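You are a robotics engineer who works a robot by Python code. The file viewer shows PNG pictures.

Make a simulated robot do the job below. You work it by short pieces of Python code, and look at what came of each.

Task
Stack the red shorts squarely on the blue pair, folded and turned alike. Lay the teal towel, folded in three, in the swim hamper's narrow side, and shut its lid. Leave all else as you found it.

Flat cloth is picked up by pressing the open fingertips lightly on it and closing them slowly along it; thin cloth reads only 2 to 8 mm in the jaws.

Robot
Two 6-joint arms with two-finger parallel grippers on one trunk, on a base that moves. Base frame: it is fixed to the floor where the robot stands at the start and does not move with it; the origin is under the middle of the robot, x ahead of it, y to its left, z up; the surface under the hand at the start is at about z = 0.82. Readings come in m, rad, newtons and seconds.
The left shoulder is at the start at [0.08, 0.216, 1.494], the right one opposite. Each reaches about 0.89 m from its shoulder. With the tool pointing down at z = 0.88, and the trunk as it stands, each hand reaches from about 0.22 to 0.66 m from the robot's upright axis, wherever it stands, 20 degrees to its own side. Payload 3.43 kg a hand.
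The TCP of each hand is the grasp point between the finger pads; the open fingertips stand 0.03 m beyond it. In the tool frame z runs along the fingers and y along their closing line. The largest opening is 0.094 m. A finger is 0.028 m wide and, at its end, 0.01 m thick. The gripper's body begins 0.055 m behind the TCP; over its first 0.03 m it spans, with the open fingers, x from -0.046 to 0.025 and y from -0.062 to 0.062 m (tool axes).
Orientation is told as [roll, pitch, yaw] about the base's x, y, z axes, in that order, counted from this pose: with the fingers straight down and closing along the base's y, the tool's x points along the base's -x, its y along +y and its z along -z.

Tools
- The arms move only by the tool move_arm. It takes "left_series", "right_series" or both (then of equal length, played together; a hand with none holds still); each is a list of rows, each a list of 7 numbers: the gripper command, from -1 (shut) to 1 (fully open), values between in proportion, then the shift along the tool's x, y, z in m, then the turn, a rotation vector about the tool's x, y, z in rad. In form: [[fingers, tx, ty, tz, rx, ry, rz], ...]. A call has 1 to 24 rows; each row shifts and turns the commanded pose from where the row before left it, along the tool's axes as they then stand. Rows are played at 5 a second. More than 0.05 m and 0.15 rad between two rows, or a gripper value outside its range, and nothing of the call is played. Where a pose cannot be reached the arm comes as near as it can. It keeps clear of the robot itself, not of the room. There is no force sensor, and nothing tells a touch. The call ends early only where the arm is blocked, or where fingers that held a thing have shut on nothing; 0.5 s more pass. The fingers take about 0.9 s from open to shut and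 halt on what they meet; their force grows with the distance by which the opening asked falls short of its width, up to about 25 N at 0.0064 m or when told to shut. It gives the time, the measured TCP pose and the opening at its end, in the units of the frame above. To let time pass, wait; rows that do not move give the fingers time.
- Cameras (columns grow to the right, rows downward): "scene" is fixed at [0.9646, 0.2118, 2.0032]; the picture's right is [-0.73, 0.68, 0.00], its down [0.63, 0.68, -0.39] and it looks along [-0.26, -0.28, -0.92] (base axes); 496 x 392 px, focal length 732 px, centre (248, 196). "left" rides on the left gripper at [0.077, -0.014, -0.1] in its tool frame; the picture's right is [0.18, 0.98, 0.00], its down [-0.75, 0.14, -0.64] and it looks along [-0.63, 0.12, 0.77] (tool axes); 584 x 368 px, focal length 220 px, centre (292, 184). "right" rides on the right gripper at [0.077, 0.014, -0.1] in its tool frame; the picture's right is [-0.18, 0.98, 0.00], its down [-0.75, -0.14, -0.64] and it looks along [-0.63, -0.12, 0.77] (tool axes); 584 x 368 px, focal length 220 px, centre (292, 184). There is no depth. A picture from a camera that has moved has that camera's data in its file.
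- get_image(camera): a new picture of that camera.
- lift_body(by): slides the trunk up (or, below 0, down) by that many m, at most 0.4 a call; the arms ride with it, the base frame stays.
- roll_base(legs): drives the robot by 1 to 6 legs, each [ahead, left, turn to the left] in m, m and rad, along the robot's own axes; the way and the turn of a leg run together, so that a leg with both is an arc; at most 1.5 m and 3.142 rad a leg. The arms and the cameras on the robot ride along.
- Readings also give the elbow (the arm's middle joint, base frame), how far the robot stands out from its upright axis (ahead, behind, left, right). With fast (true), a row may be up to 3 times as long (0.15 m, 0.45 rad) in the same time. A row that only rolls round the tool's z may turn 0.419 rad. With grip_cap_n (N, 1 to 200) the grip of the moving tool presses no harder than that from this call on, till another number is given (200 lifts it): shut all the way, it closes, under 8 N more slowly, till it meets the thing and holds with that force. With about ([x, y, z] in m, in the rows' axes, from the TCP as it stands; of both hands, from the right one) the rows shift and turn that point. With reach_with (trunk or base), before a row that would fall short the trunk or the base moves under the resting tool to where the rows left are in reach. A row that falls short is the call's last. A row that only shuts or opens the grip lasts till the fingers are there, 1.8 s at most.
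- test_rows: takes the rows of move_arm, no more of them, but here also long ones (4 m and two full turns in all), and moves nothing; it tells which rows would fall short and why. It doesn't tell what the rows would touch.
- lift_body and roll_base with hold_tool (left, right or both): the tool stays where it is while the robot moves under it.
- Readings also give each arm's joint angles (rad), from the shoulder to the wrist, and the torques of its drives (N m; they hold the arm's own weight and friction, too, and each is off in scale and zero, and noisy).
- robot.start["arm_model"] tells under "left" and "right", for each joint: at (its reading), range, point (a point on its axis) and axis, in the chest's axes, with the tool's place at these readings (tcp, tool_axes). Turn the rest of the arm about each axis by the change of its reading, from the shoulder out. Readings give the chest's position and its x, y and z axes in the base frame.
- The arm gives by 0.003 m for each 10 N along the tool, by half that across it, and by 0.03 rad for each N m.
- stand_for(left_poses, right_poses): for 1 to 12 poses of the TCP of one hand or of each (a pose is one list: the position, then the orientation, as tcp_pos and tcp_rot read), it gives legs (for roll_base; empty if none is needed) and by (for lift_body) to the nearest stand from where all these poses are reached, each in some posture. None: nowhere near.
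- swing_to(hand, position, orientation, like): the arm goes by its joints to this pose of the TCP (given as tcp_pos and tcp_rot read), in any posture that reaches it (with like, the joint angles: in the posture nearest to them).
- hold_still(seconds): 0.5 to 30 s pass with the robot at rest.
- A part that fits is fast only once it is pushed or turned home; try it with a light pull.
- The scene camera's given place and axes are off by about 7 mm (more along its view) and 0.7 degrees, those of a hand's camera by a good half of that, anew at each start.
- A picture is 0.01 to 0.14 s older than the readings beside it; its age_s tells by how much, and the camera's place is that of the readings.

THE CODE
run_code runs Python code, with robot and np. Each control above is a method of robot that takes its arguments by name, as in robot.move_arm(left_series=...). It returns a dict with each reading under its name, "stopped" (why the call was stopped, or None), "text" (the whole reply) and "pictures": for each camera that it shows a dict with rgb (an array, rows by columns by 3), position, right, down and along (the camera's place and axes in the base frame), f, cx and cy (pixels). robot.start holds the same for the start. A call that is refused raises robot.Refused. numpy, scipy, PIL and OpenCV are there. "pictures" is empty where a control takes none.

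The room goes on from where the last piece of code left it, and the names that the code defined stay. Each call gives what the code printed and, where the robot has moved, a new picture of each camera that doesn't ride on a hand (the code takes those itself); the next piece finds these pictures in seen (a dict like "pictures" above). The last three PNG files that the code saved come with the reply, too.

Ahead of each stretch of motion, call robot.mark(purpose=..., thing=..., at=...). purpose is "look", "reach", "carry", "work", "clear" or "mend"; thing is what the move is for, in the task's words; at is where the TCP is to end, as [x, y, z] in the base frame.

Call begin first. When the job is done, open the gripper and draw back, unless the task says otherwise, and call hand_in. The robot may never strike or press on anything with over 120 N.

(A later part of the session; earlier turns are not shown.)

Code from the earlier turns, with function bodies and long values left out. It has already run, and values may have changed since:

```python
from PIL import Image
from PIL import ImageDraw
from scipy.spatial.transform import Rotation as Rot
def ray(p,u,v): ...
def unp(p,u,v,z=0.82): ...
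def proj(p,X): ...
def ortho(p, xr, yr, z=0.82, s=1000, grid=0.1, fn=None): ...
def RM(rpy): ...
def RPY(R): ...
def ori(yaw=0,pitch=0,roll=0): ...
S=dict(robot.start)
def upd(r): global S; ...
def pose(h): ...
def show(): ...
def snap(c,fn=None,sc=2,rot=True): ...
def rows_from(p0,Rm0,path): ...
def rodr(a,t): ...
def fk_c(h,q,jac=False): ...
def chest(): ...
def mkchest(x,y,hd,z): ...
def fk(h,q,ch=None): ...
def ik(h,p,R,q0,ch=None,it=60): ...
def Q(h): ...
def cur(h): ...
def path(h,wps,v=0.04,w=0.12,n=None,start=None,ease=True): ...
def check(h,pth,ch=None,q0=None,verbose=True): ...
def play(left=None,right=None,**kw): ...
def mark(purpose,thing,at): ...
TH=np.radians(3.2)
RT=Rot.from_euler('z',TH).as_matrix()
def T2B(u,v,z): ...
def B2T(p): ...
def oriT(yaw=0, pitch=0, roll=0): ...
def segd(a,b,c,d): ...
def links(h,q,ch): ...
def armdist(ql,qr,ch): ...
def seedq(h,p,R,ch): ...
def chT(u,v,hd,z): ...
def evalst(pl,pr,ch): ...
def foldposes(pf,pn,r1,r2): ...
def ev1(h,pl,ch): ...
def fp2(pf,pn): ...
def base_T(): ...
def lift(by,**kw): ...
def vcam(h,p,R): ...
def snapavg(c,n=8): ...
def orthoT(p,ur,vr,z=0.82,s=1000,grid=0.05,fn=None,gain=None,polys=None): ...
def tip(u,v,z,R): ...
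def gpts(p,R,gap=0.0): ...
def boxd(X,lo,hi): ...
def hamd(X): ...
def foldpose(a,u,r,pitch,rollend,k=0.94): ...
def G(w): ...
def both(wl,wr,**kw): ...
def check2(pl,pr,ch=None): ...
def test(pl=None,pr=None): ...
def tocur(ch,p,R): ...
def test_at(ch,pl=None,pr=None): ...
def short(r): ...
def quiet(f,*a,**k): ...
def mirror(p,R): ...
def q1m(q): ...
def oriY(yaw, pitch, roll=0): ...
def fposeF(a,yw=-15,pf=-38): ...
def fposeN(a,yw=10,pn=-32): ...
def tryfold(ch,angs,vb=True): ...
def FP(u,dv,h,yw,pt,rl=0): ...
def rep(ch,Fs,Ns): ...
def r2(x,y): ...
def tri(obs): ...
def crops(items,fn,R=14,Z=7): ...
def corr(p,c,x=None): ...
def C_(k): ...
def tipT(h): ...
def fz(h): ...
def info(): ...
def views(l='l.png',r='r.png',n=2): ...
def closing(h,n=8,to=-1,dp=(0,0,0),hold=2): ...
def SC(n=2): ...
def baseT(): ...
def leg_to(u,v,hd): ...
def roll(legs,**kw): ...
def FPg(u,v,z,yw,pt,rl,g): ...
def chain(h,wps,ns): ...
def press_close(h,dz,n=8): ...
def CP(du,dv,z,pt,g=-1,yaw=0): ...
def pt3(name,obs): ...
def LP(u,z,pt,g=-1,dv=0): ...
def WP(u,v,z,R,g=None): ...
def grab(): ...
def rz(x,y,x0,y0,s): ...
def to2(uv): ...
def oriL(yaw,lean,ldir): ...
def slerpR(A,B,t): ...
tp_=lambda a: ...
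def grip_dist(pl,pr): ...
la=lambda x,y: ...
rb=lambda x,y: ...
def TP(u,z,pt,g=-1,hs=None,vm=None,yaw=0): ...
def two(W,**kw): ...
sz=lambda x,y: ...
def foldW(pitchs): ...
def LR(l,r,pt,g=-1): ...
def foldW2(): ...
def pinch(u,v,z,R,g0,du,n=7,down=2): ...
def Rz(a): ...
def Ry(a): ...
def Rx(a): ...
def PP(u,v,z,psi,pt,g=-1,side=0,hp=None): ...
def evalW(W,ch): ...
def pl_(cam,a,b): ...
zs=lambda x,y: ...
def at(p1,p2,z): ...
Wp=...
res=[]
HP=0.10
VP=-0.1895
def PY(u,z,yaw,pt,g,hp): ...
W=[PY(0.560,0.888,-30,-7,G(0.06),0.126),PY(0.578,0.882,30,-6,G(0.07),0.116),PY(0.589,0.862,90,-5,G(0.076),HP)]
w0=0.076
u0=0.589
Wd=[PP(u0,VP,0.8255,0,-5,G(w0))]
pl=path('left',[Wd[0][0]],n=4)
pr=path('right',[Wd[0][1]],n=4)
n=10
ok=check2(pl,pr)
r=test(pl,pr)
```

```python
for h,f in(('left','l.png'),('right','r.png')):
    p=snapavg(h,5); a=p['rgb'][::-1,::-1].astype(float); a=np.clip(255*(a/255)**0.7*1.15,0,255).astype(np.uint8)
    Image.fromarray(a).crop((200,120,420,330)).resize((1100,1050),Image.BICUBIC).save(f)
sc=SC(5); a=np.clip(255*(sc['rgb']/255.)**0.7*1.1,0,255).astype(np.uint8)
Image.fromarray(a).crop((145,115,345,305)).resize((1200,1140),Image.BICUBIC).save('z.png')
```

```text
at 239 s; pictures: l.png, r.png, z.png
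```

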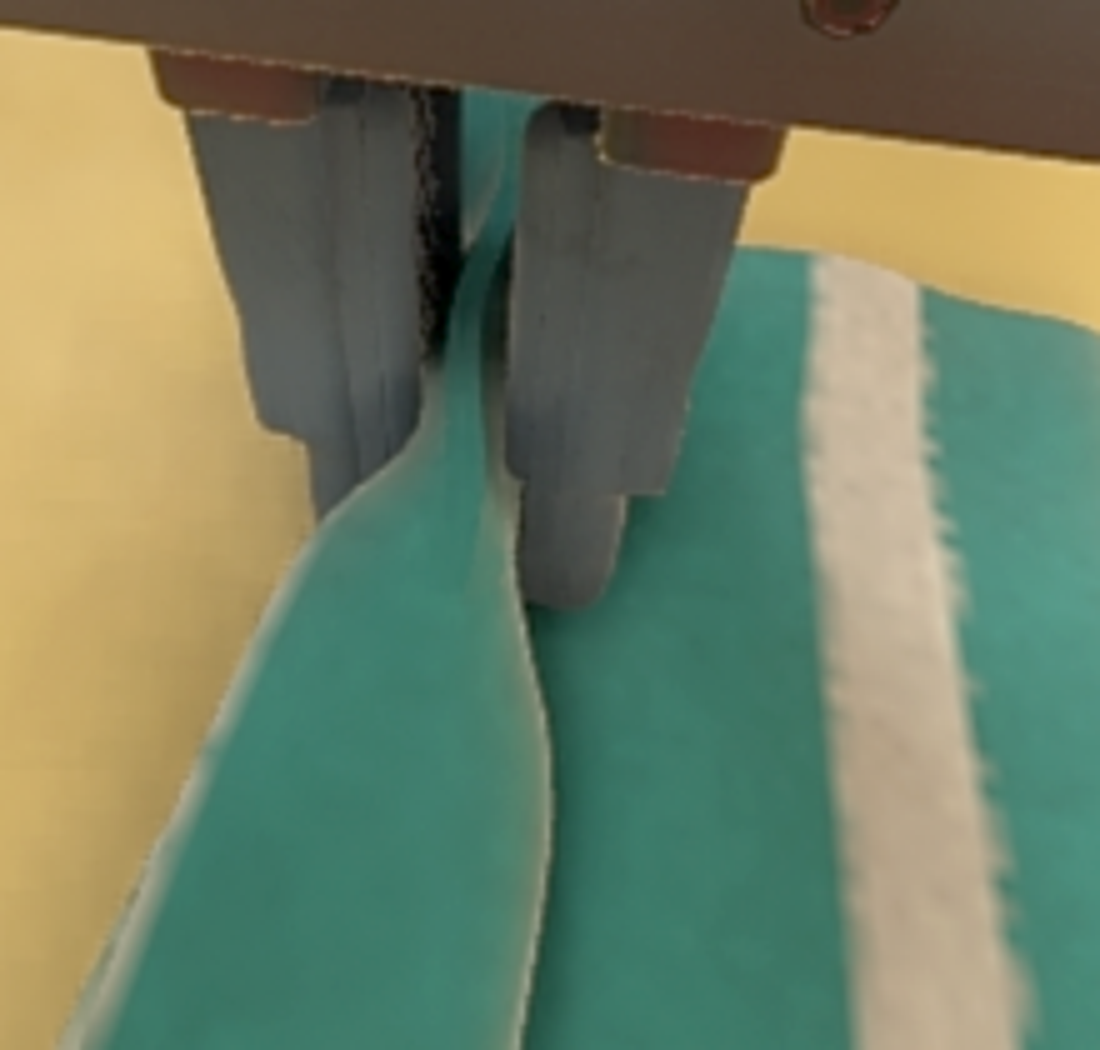

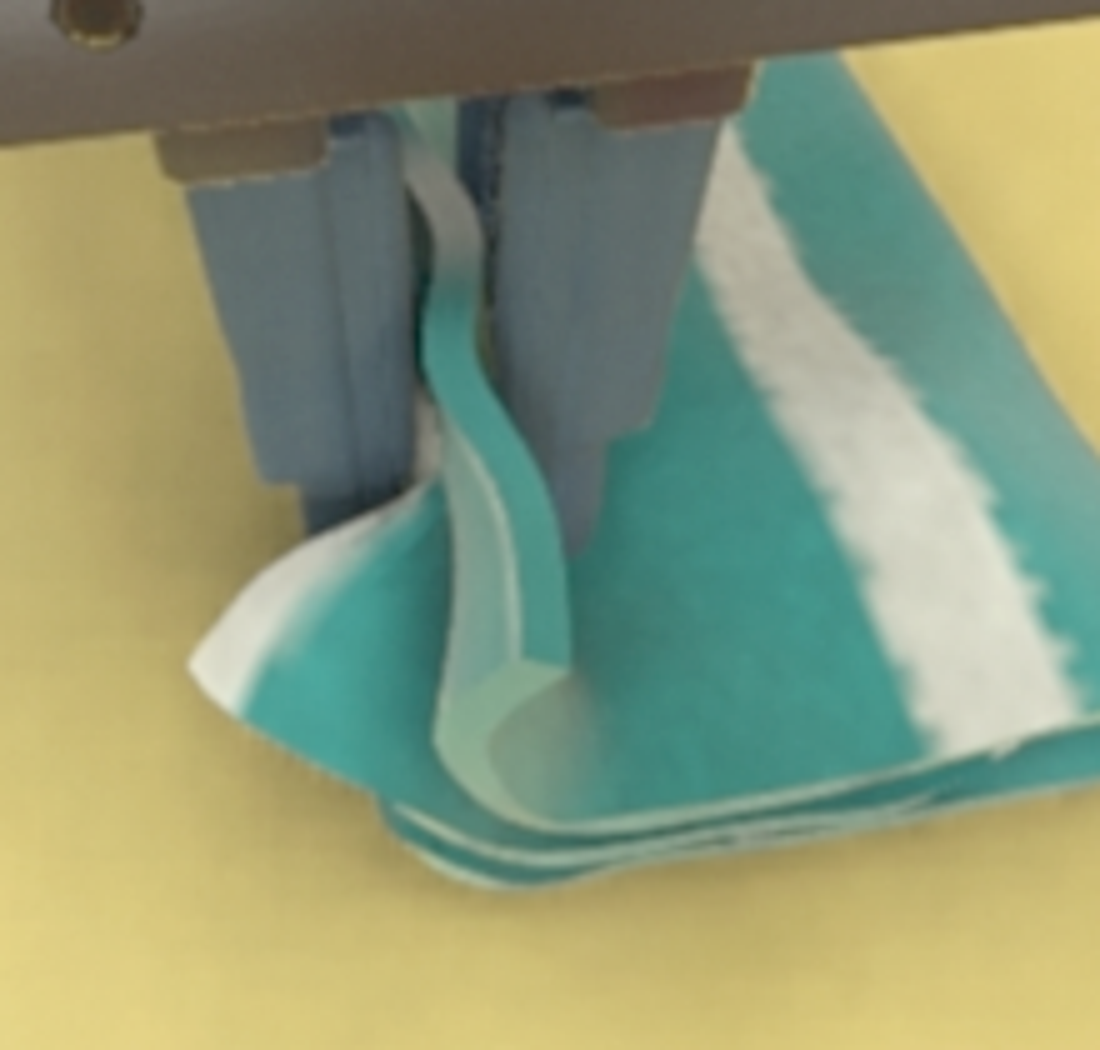

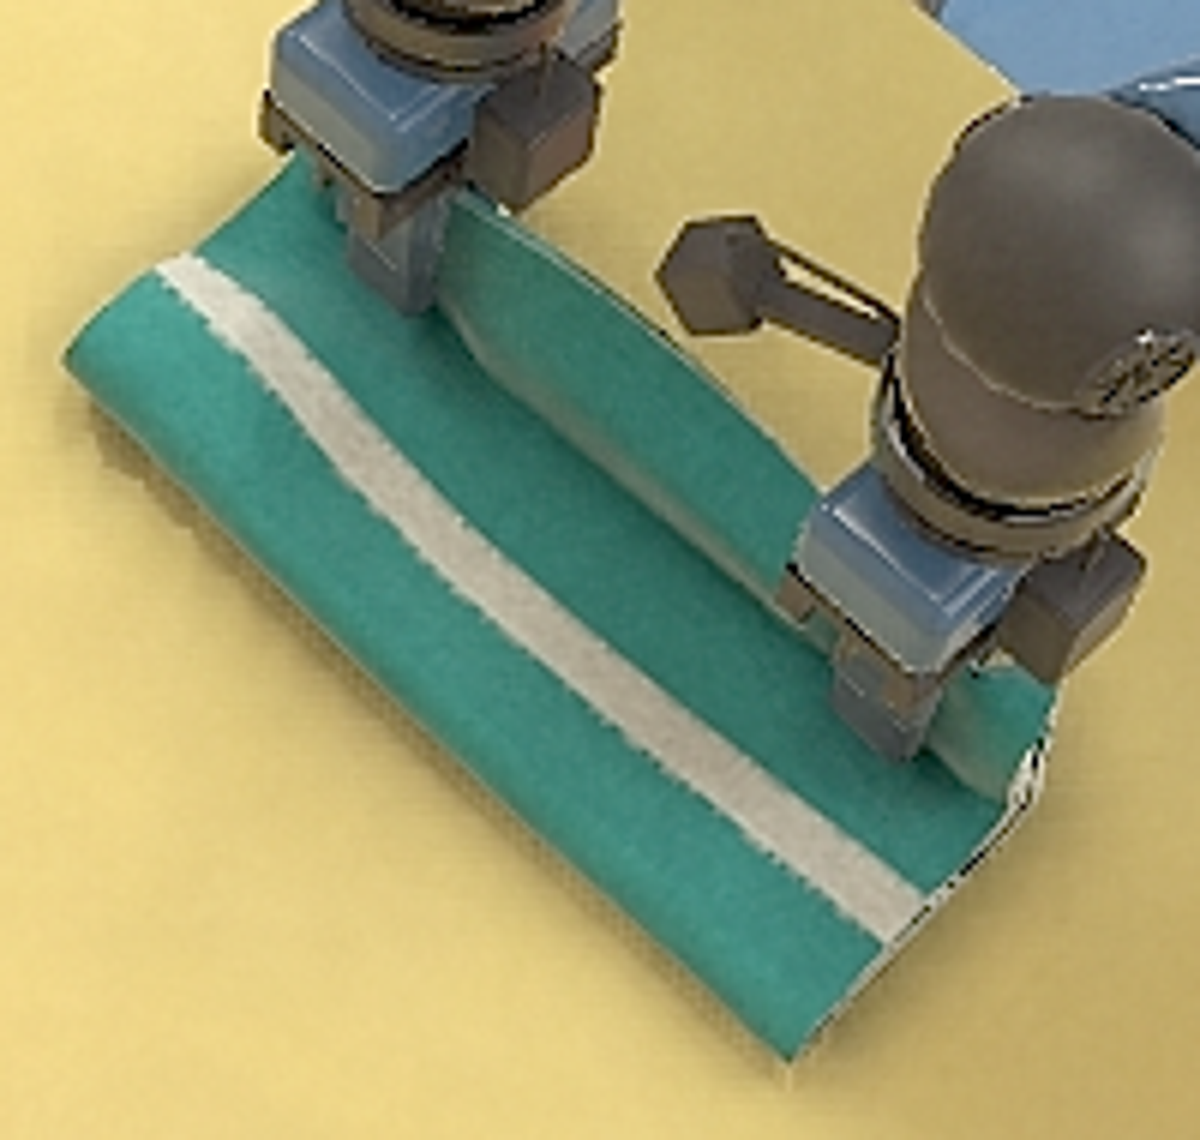

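```python
W=[PP(0.620,VP,0.85,0,-10),PP(0.635,VP,0.90,0,-14),PP(0.645,VP,0.978,0,-21)]
pl,pr=two(W,v=0.02)
ok=check2(pl,pr); r=test(pl,pr)
if ok and 'short' not in r['text']:
    mark('carry','teal towel',PP(0.66,-1.20,0.835,-90,0)[0][0])
    r=play(pl,pr)
    info()
    if not r['stopped'] and min(S['left_finger_gap'],S['right_finger_gap'])>0.007:
        lift(1.495-chest()[0][2])
    L,Rr=views()
    info()
    sc=SC(4); a=np.clip(255*(sc['rgb']/255.)**0.7*1.1,0,255).astype(np.uint8)
    Image.fromarray(a).crop((120,70,380,320)).resize((1040,1000),Image.BICUBIC).save('z.png')
```

```text
left n 9 min margin (np.float64(0.16), 8) bad [] qend [-0.42 -0.08  0.    2.26 -0.15 -1.85  1.93]
right n 9 min margin (np.float64(0.16), 8) bad [] qend [-0.4  -0.08  0.    2.27 -0.15 -1.84 -1.23]
arm dist 0.08 hamper 0.328
every row is in reach
left err mm [-1.2 -0.5  0.3] deg [-0.   0.2 -0.1] gap 0.0125
right err mm [-1.   0.2  0.5] deg [0.1 0.1 0.1] gap 0.0122
left tip [ 0.6437 -0.09    0.9783] gap 0.0125 tq [1.12, 8.61, -0.16, 6.98, -0.25, 0.21, -0.23]
right tip [ 0.644  -0.2891  0.9785] gap 0.0122 tq [-0.98, 6.9, 0.05, 7.21, -0.57, 0.6, 0.2]
chest [0.2278, -0.1736, 1.4947] None
left tip [ 0.6439 -0.0899  1.064 ] gap 0.0125 tq [0.58, 9.53, -0.39, 7.2, -0.28, 0.08, -0.27]
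right tip [ 0.6439 -0.2891  1.0642] gap 0.0122 tq [-0.89, 7.89, -0.01, 7.69, -0.52, 0.39, 0.16]
at 244 s; pictures: scene, l.png, r.png, z.png
```

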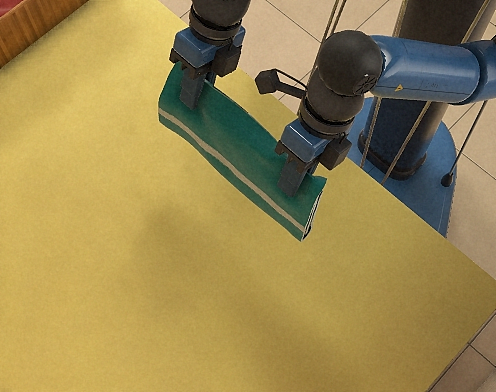

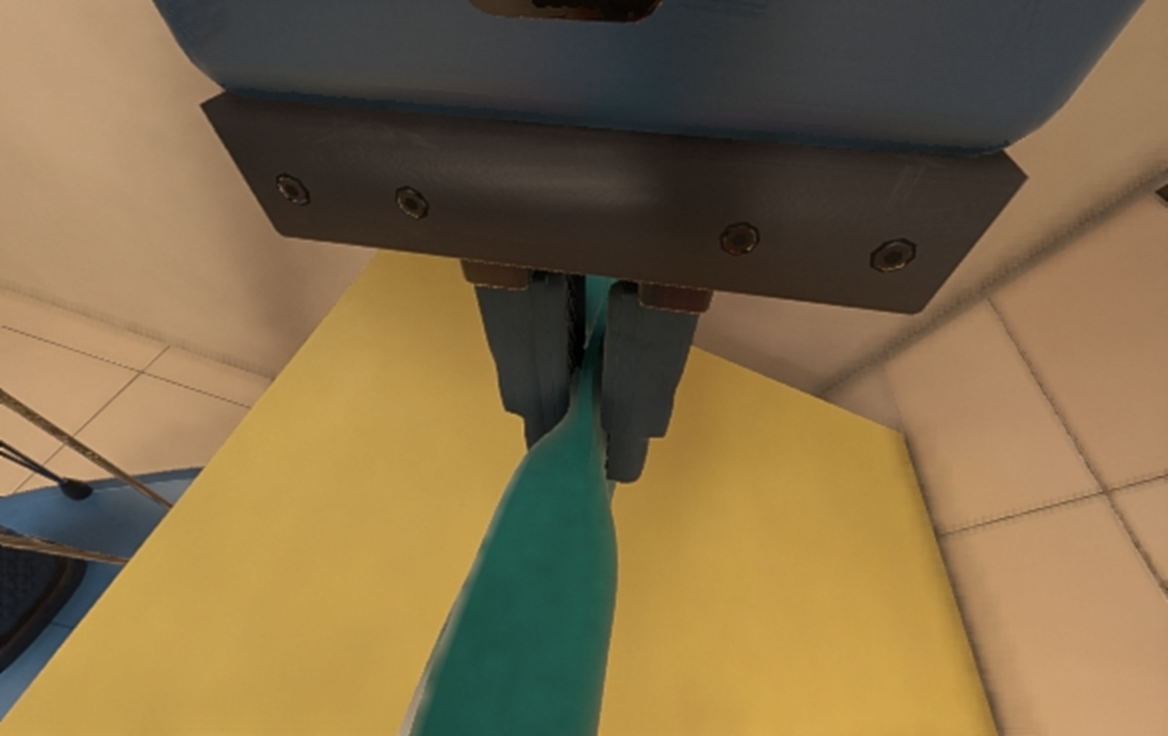

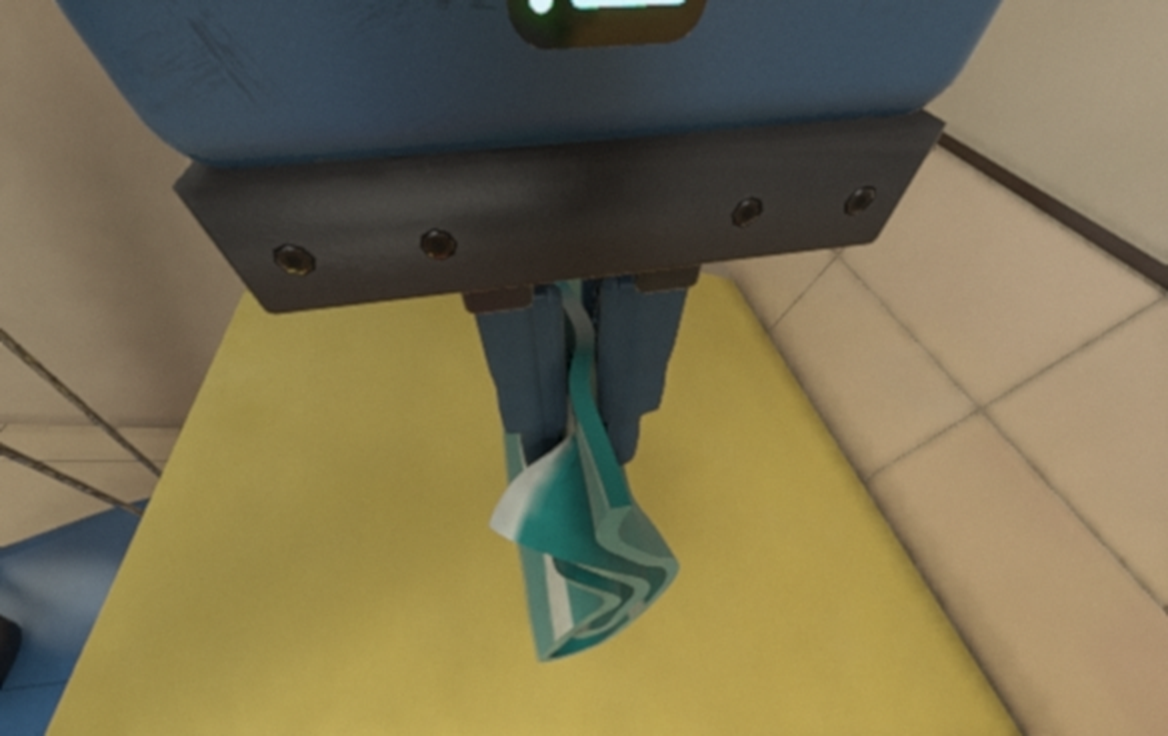

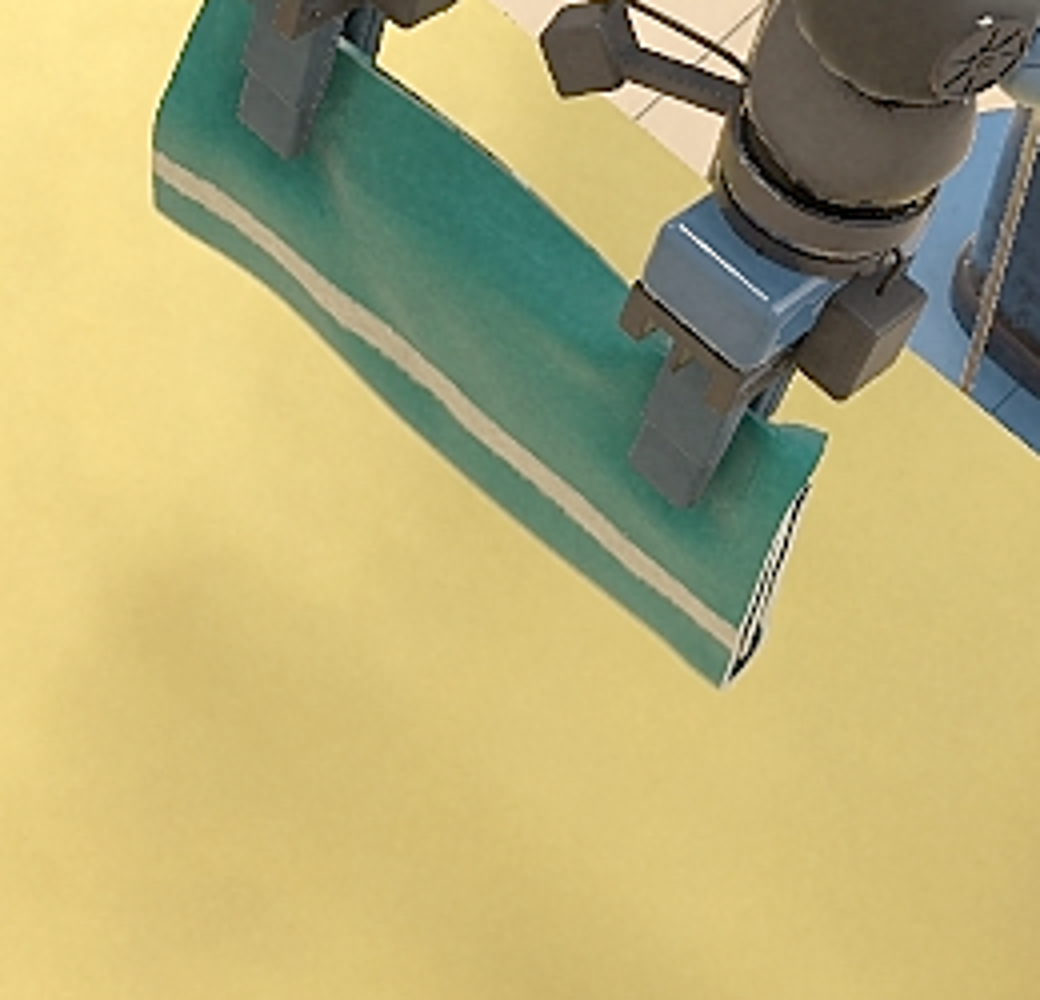

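```python
pt3('bottom right',[(sc,(120+155/4,70+208/4)),(Rr,r2(540,660))])
for nm,px in(('bottom left',(722,688)),('top left',(826,435))):
    d=ray(sc,120+px[0]/4,70+px[1]/4); o=np.array(sc['position']); dT=d@RT; oT=o@RT; t=(-0.039-oT[1])/dT[1]; print(nm,np.round(oT+t*dT,3))
def legs_via(pts):
    c,C=chest(); x,y,h=c[0],c[1],np.arctan2(C[1,0],C[0,0]); out=[]
    for u,v,hd in pts:
        p=T2B(u,v,0); th=TH+np.radians(hd)-h
        d=Rot.from_euler('z',-h).apply([p[0]-x,p[1]-y,0])[:2]
        if abs(th)>1e-4:
            Vm=np.array([[np.sin(th),-(1-np.cos(th))],[1-np.cos(th),np.sin(th)]])/th; d=np.linalg.solve(Vm,d)
        out.append([float(d[0]),float(d[1]),float(th)]); x,y,h=p[0],p[1],h+th
    return out
LG=legs_via([(0.185,-0.51,-28.5),(0.222,-0.835,-57)]); print(LG)
ch=chT(0.222,-0.835,-57,1.495)
W=[PP(0.454,-1.192,1.064,-57,-21),PP(0.56,-1.225,1.064,-73,-23),PP(0.655,-1.255,1.06,-90,-25),PP(0.66,-1.28,0.99,-90,-25),PP(0.66,-1.285,0.925,-90,-25),PP(0.66,-1.24,0.87,-90,-15),PP(0.66,-1.20,0.835,-90,0)]
print(evalW(W,ch))
```

```text
bottom right [ 0.6652 -0.3451  0.9552] res [ 5.8 11.1]
bottom left [ 0.672 -0.039  0.992]
top left [ 0.64  -0.039  1.167]
[[0.0487070292949611, -0.3253435271259725, -0.4960960618952428], [0.2503531945313474, -0.21575663927554595, -0.497418836818384]]
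(0.16, 0.048, 0.26)
at 244 s; pictures: none, as the robot has not moved
```

```python
r=roll(LG)
info()
L,Rr=views()
```

```text
base T [  0.223  -0.835 -57.588] None
left tip [ 0.5324 -1.1435  1.0649] gap 0.0125 tq [1.35, 8.71, -0.6, 7.5, -0.07, 0.2, -0.41]
right tip [ 0.3638 -1.2504  1.0653] gap 0.0116 tq [-0.98, 7.28, -0.09, 7.42, -0.58, 0.41, 0.24]
at 249 s; pictures: scene, l.png, r.png
```

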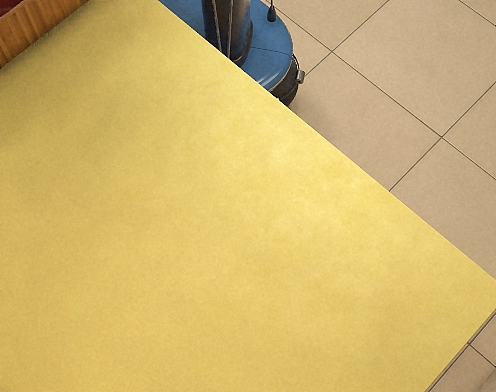

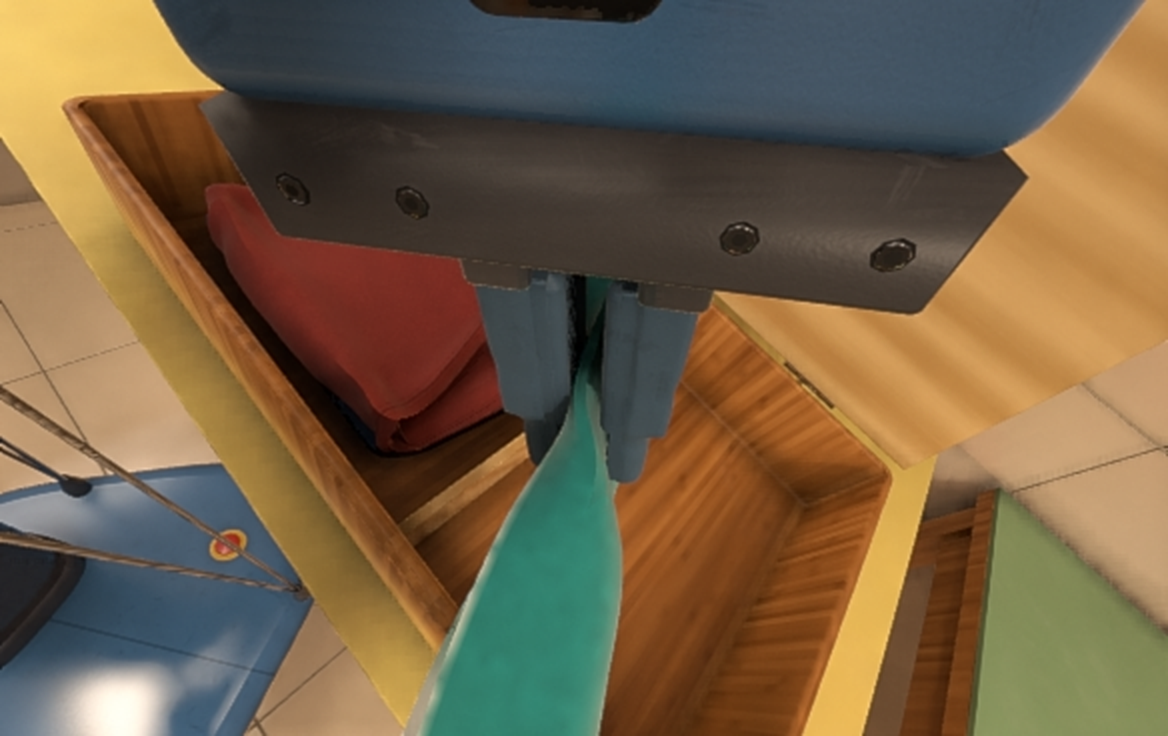

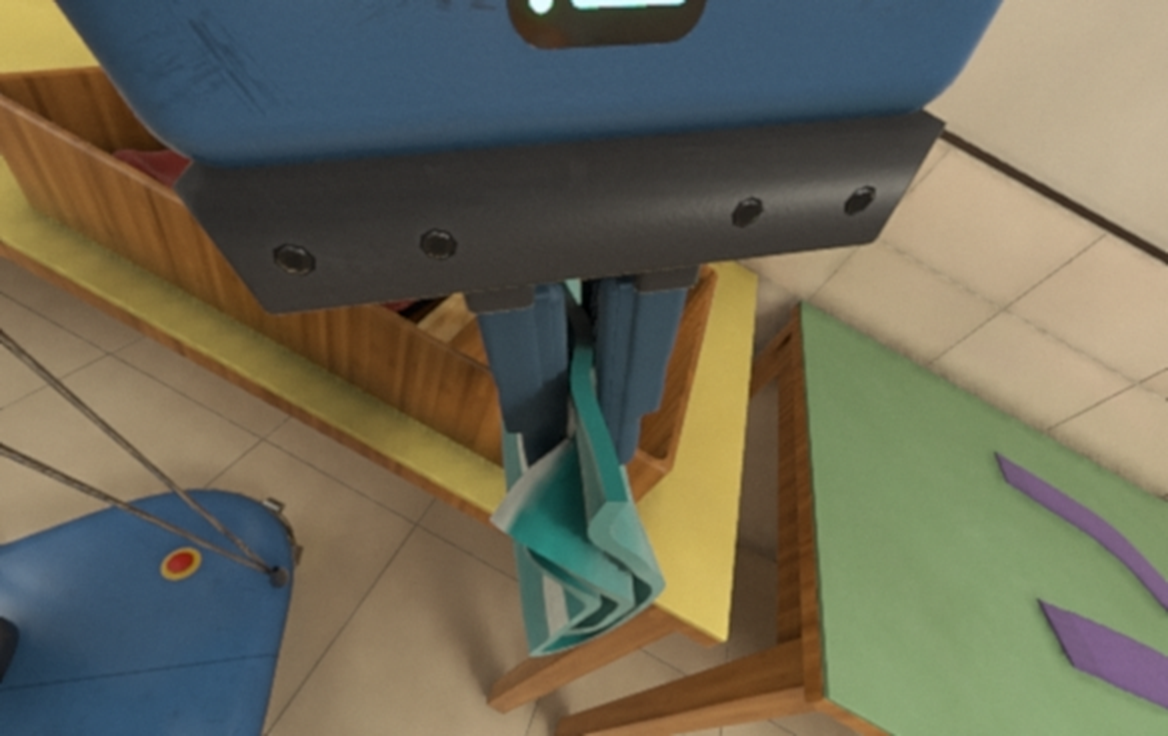

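```python
def overlay(cam,fn,segs,col=(0,255,255)):
    I=Image.fromarray(np.clip(cam['rgb'],0,255).astype(np.uint8)[::-1,::-1]).resize((1168,736),Image.LANCZOS); d=ImageDraw.Draw(I)
    for a,b in segs:
        P=np.array([T2B(*(np.array(a)+(np.array(b)-np.array(a))*t)) for t in np.linspace(0,1,25)])
        uv,w=proj(cam,P)
        for (x,y),ww in zip(uv,w):
            if ww>0.02:
                X,Y=(584-x)*2,(368-y)*2; d.ellipse([X-1.3,Y-1.3,X+1.3,Y+1.3],fill=col)
    I.save(fn)
def rect(u0,u1,v0,v1,z): 
    P=[(u0,v0,z),(u1,v0,z),(u1,v1,z),(u0,v1,z)]; return [(P[i],P[(i+1)%4]) for i in range(4)]
HSEG=rect(0.484,0.836,-0.717,-1.338,0.925)+rect(0.496,0.824,-0.729,-1.326,0.925)+rect(0.496,0.824,-1.098,-1.326,0.828)+rect(0.496,0.824,-1.088,-1.097,0.89)
L,Rr=views(None,None,4)
overlay(L,'l.png',HSEG); overlay(Rr,'r.png',HSEG)
```

```text
at 249 s; pictures: l.png, r.png
```

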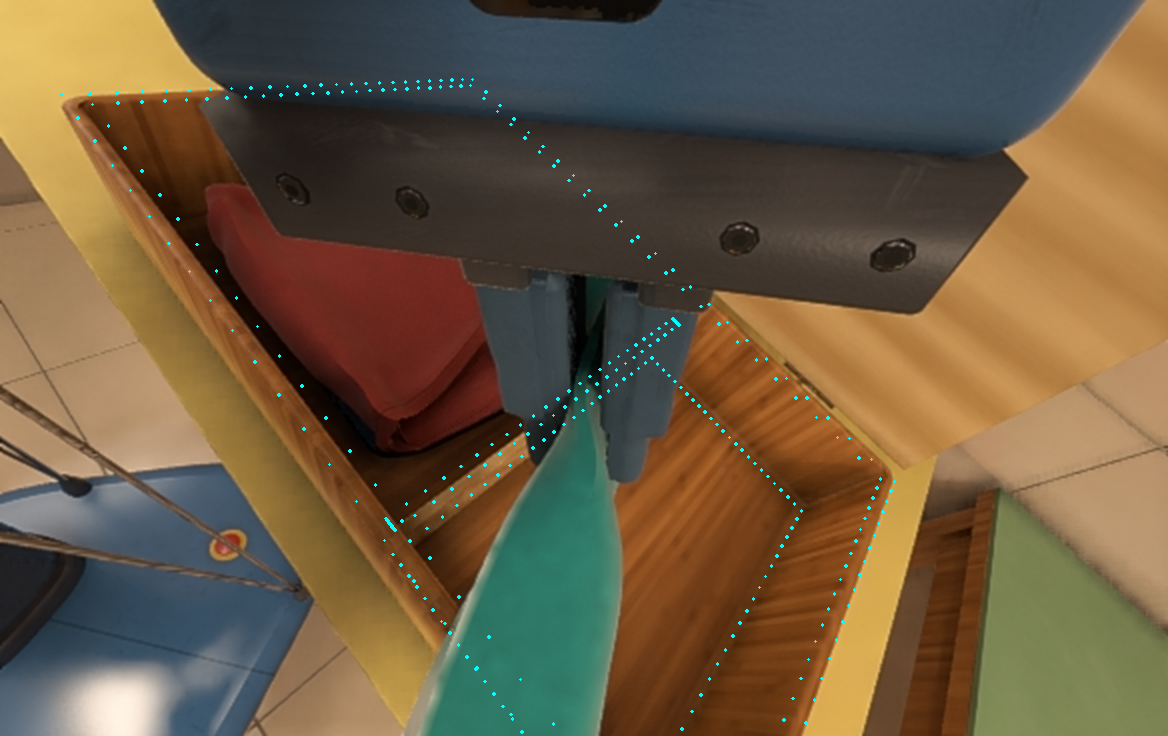

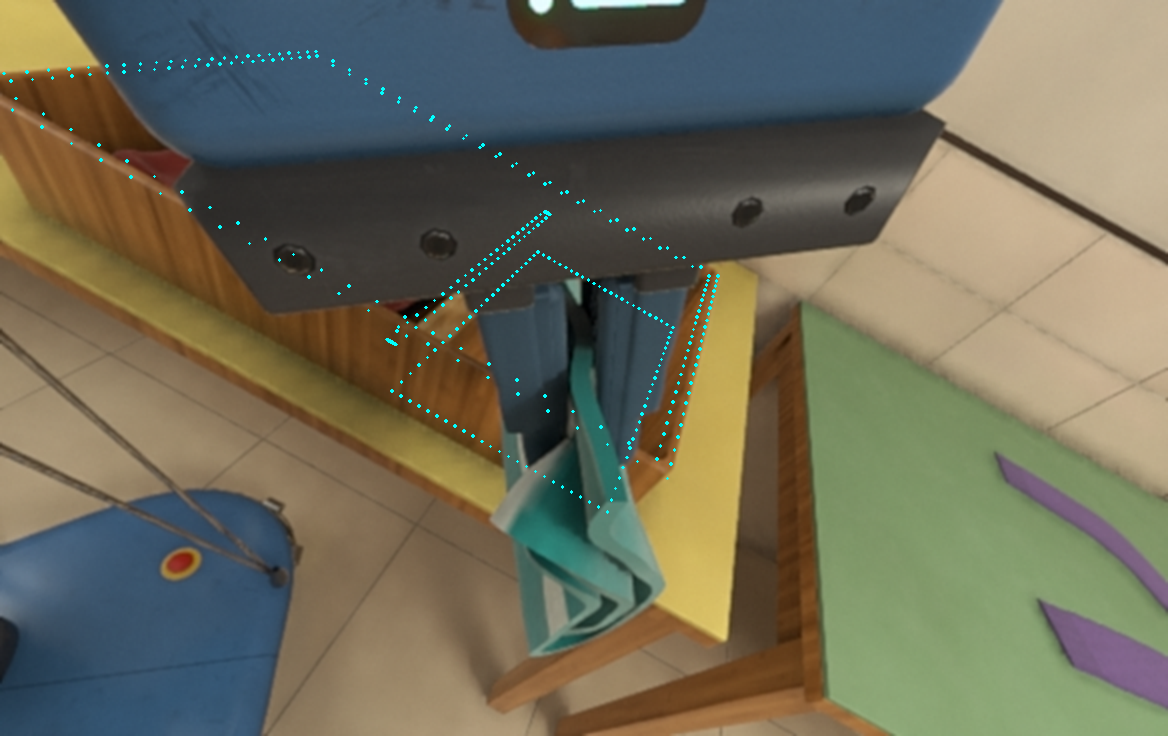

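```python
W=[PP(0.555,-1.225,1.066,-73,-23),PP(0.645,-1.255,1.062,-88,-25),PP(0.660,-1.270,1.035,-90,-25)]
pl,pr=two(W,v=0.022,w=0.07)
ok=check2(pl,pr); r=test(pl,pr)
print([round(np.linalg.norm(a[0]-b[0]),4) for a,b in zip(pl,pr)])
if ok and 'short' not in r['text']:
    play(pl,pr)
    info()
    L,Rr=views(None,None,4)
    overlay(L,'l.png',HSEG); overlay(Rr,'r.png',HSEG)
```

```text
left n 14 min margin (np.float64(0.17), 0) bad [] qend [ 0.12  0.42  0.    1.48  0.27 -1.56  0.93]
right n 14 min margin (np.float64(0.15), 5) bad [] qend [-0.7   0.44  0.    1.45 -0.42 -1.73 -0.41]
arm dist 0.048 hamper 0.009
every row is in reach
[np.float64(0.1992), np.float64(0.1983), np.float64(0.1975), np.float64(0.1966), np.float64(0.1959), np.float64(0.1953), np.float64(0.1945), np.float64(0.1938), np.float64(0.1938), np.float64(0.1945), np.float64(0.1959), np.float64(0.1977), np.float64(0.1993), np.float64(0.2)]
left err mm [-0.7 -1.8 -0.1] deg [ 0.1 -0.2  0.1] gap 0.0122
right err mm [-0.1 -2.1 -0.6] deg [ 0.  -0.2 -0.1] gap 0.0116
left tip [ 0.7593 -1.2717  1.0349] gap 0.0122 tq [0.88, 17.87, -0.4, 8.03, 0.14, 0.24, -0.36]
right tip [ 0.5598 -1.2721  1.0344] gap 0.0116 tq [-1.24, 16.33, 0.09, 8.16, -0.97, -0.04, 0.24]
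at 252 s; pictures: scene, l.png, r.png
```

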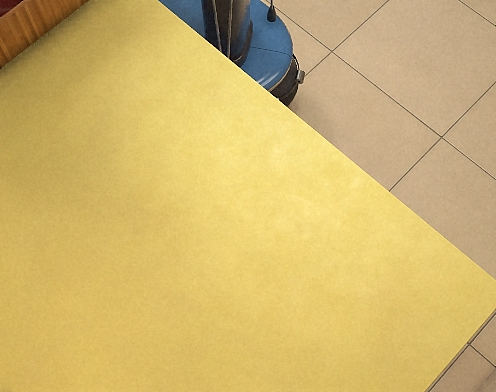

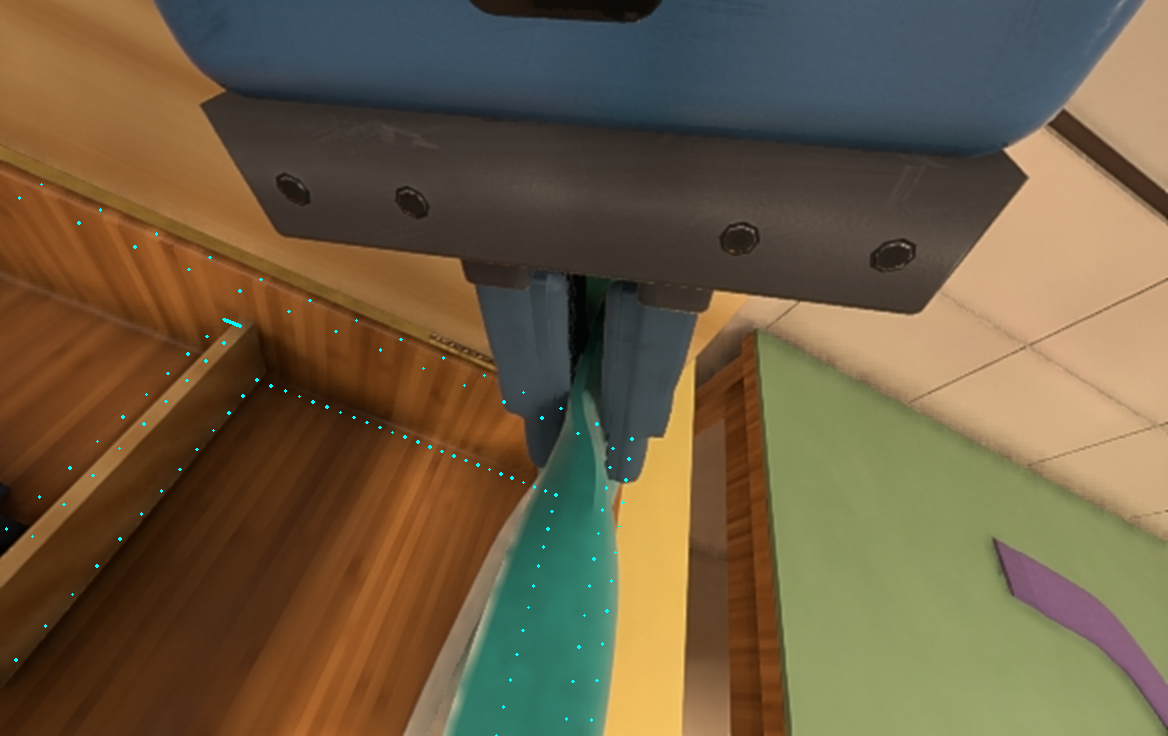

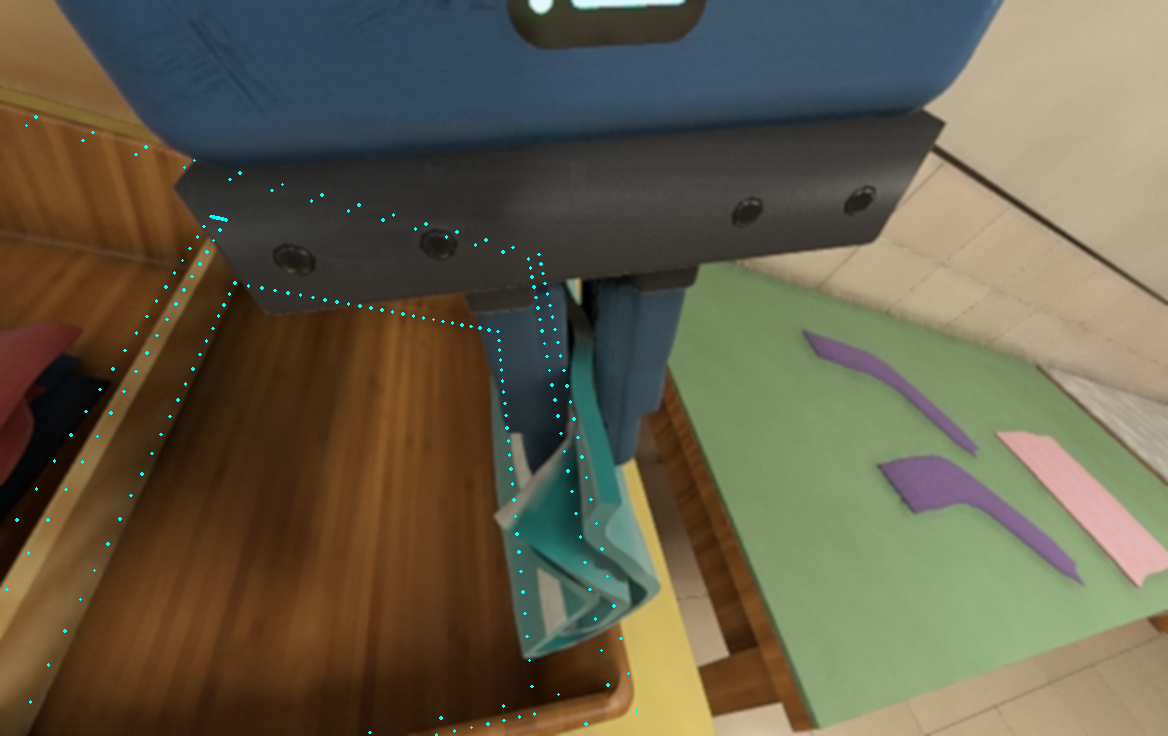

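```python
def onU(cam,px,u):
    d=ray(cam,*r2(*px)); o=np.array(cam['position']); dT=d@RT; oT=o@RT; t=(u-oT[0])/dT[0]; return np.round(oT+t*dT,3)
print(B2T(np.array(Rr['position'])))
for nm,px in(('bottom',(525,657)),('bulge',(660,585)),('top hem',(605,505)),('fold1',(497,518))):
    print(nm,[onU(Rr,px,u) for u in (0.505,0.51,0.515)], unp(Rr,*r2(*px),0.94)@RT)
# divider & walls
for nm,cam,px,z in(('floor/div far',L,(264,372),0.828),('div top far',L,(250,326),0.89),('floor/div near',Rr,(35,730),0.828),('rim near in',Rr,(520,706),0.925),('rim near out',Rr,(560,729),0.925),('rim right in',Rr,(612,660),0.925),('floor far',L,(430,432),0.828),('rim far',L,(330,310),0.925)):
    print(nm,np.round(unp(cam,*r2(*px),z)@RT,4))
```

```text
[ 0.48051952 -1.20647368  1.14422827]
bottom [array([ 0.505, -1.27 ,  0.973]), array([ 0.51 , -1.283,  0.938]), array([ 0.515, -1.296,  0.903])] [ 0.50965972 -1.28188119  0.94      ]
bulge [array([ 0.505, -1.279,  1.048]), array([ 0.51 , -1.293,  1.028]), array([ 0.515, -1.308,  1.008])] [ 0.53232383 -1.3591687   0.94      ]
top hem [array([ 0.505, -1.24 ,  1.092]), array([ 0.51 , -1.247,  1.081]), array([ 0.515, -1.253,  1.071])] [ 0.57632486 -1.33710518  0.94      ]
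fold1 [array([ 0.505, -1.225,  1.088]), array([ 0.51 , -1.229,  1.076]), array([ 0.515, -1.233,  1.065])] [ 0.56922194 -1.27401036  0.94      ]
floor/div far [ 0.8315 -1.098   0.828 ]
div top far [ 0.8265 -1.1006  0.89  ]
floor/div near [ 0.5266 -1.1036  0.828 ]
rim near in [ 0.4948 -1.2833  0.925 ]
rim near out [ 0.4844 -1.2998  0.925 ]
rim right in [ 0.5052 -1.3307  0.925 ]
floor far [ 0.8349 -1.2168  0.828 ]
rim far [ 0.8354 -1.1424  0.925 ]
at 252 s; pictures: none, as the robot has not moved
```

```python
def hamd(X,lid=True):
    u0,u1,v0,v1,zt,w=0.484,0.838,-0.717,-1.340,0.925,0.0105
    d=[boxd(X,(u0,v0-w,0.8),(u1,v0,zt)),boxd(X,(u0,v1,0.8),(u0+w,v0,zt)),boxd(X,(u1-w,v1,0.8),(u1,v0,zt)),boxd(X,(u0,v1,0.8),(u1,v1+w,zt)),boxd(X,(u0,-1.101,0.8),(u1,-1.090,0.891))]
    if lid:
        Y=(X-[0.845,0,0.929])@Ry(10); d.append(boxd(Y,(-0.006,v1,0),(0.012,v0,0.39)))
    return min(d)
UC=0.6615
W=[PP(UC,-1.280,0.975,-90,-25),PP(UC,-1.283,0.932,-90,-25),PP(UC,-1.266,0.912,-90,-25),PP(UC,-1.243,0.888,-90,-24),PP(UC,-1.222,0.868,-90,-22),PP(UC,-1.207,0.853,-90,-20)]
pl,pr=two(W,v=0.015)
ok=check2(pl,pr); r=test(pl,pr)
print([(round(hamd(gpts(*a[:2],0.013)),3),round(hamd(gpts(*b[:2],0.013)),3)) for a,b in zip(pl,pr)])
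```

```text
left n 16 min margin (np.float64(0.47), 0) bad [] qend [ 0.19  0.34  0.    1.06  0.26 -1.15  0.74]
right n 16 min margin (np.float64(0.29), 0) bad [] qend [-0.79  0.45  0.    0.88 -0.36 -1.27 -0.12]
arm dist 0.041 hamper 0.018
every row is in reach
[(np.float64(0.054), np.float64(0.108)), (np.float64(0.051), np.float64(0.096)), (np.float64(0.048), np.float64(0.085)), (np.float64(0.046), np.float64(0.075)), (np.float64(0.043), np.float64(0.063)), (np.float64(0.04), np.float64(0.051)), (np.float64(0.038), np.float64(0.039)), (np.float64(0.033), np.float64(0.033)), (np.float64(0.034), np.float64(0.039)), (np.float64(0.032), np.float64(0.05)), (np.float64(0.03), np.float64(0.049)), (np.float64(0.025), np.float64(0.045)), (np.float64(0.021), np.float64(0.039)), (np.float64(0.02), np.float64(0.03)), (np.float64(0.02), np.float64(0.022)), (np.float64(0.018), np.float64(0.018))]
at 252 s; pictures: scene
```

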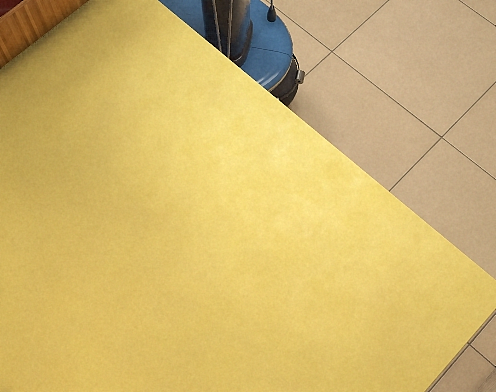

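```python
mark('carry','teal towel',W[-1][0][0])
play(pl[:8],pr[:8])
info()
L,Rr=views()
```

```text
left err mm [-0.6 -2.  -0.6] deg [ 0.1 -0.1  0.2] gap 0.0122
right err mm [-0.  -1.7  0.2] deg [ 0.  -0.2  0. ] gap 0.0116
left tip [ 0.7609 -1.2847  0.9294] gap 0.0122 tq [0.77, 18.71, -0.08, 7.86, 0.33, 0.18, -0.38]
right tip [ 0.5615 -1.2844  0.9302] gap 0.0116 tq [-1.08, 16.47, -0.11, 8.04, -0.72, -0.15, 0.18]
at 255 s; pictures: scene, l.png, r.png
```

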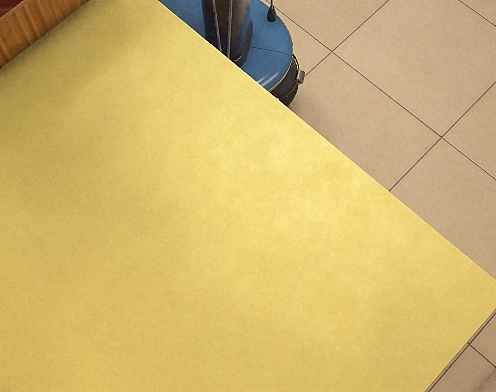

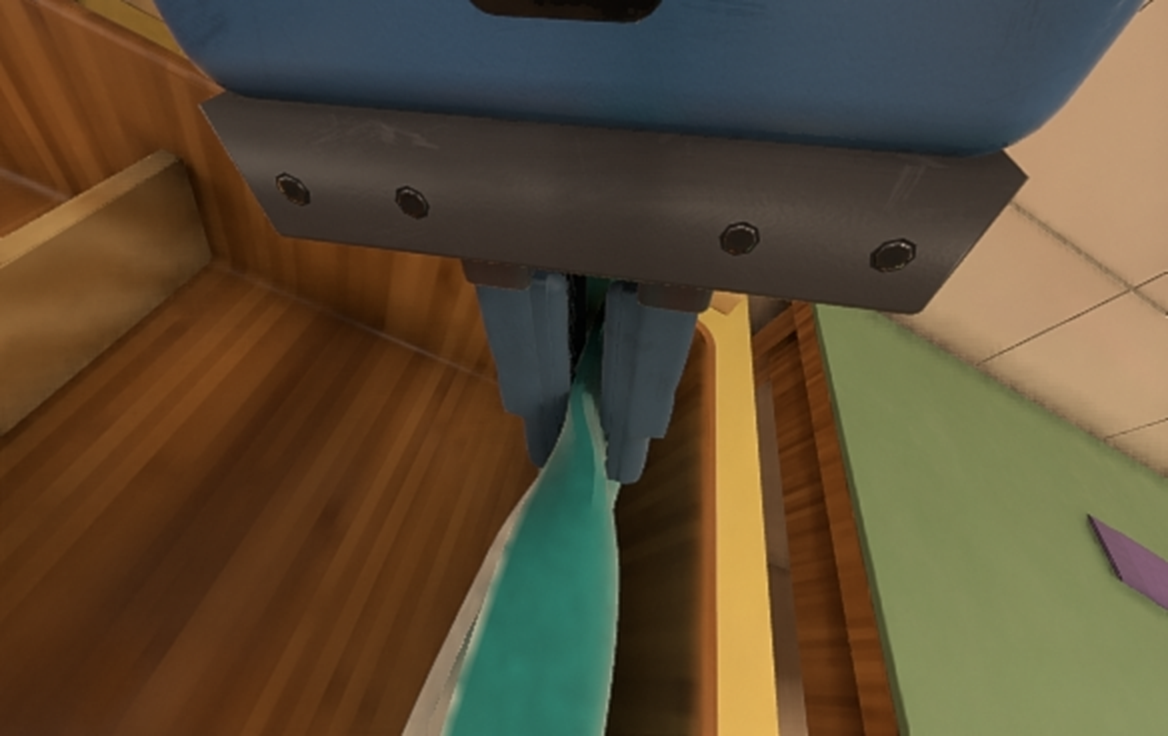

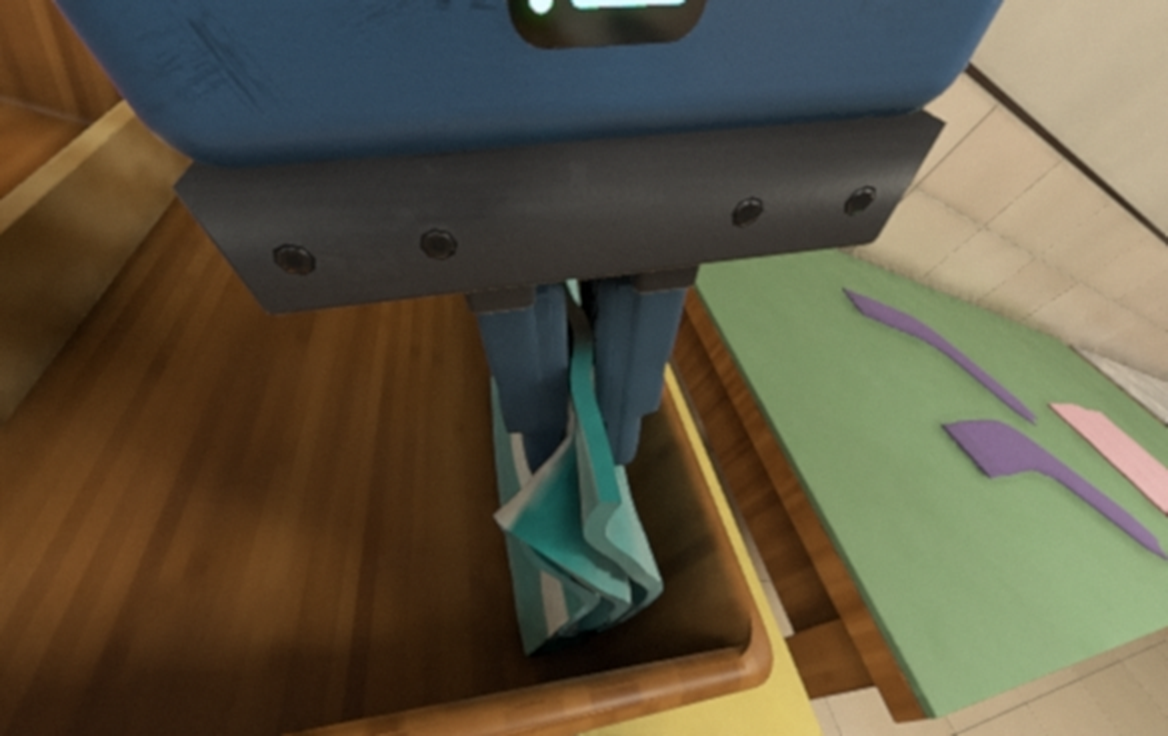

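```python
W=[PP(UC,-1.268,0.918,-90,-25),PP(UC,-1.245,0.899,-90,-24),PP(UC,-1.223,0.875,-90,-22),PP(UC,-1.206,0.854,-90,-20)]
pl,pr=two(W,v=0.014)
ok=check2(pl,pr); r=test(pl,pr)
if ok and 'short' not in r['text']:
    play(pl,pr)
    info()
    L,Rr=views()
```

```text
left n 9 min margin (np.float64(0.78), 0) bad [] qend [ 0.19  0.33  0.    1.07  0.26 -1.16  0.74]
right n 9 min margin (np.float64(0.59), 0) bad [] qend [-0.79  0.45  0.    0.89 -0.36 -1.28 -0.12]
arm dist 0.041 hamper 0.019
every row is in reach
left err mm [-0.4 -1.6 -0.3] deg [-0.2 -0.2  0. ] gap 0.0122
right err mm [-0.1 -1.4  0.2] deg [-0.2 -0.1 -0.3] gap 0.0112
left tip [ 0.7611 -1.2077  0.8537] gap 0.0122 tq [0.71, 16.79, -0.6, 7.9, 0.06, 0.06, -0.22]
right tip [ 0.5614 -1.2075  0.8542] gap 0.0112 tq [-0.88, 15.64, 0.23, 7.3, -0.34, -0.38, 0.15]
at 257 s; pictures: scene, l.png, r.png
```

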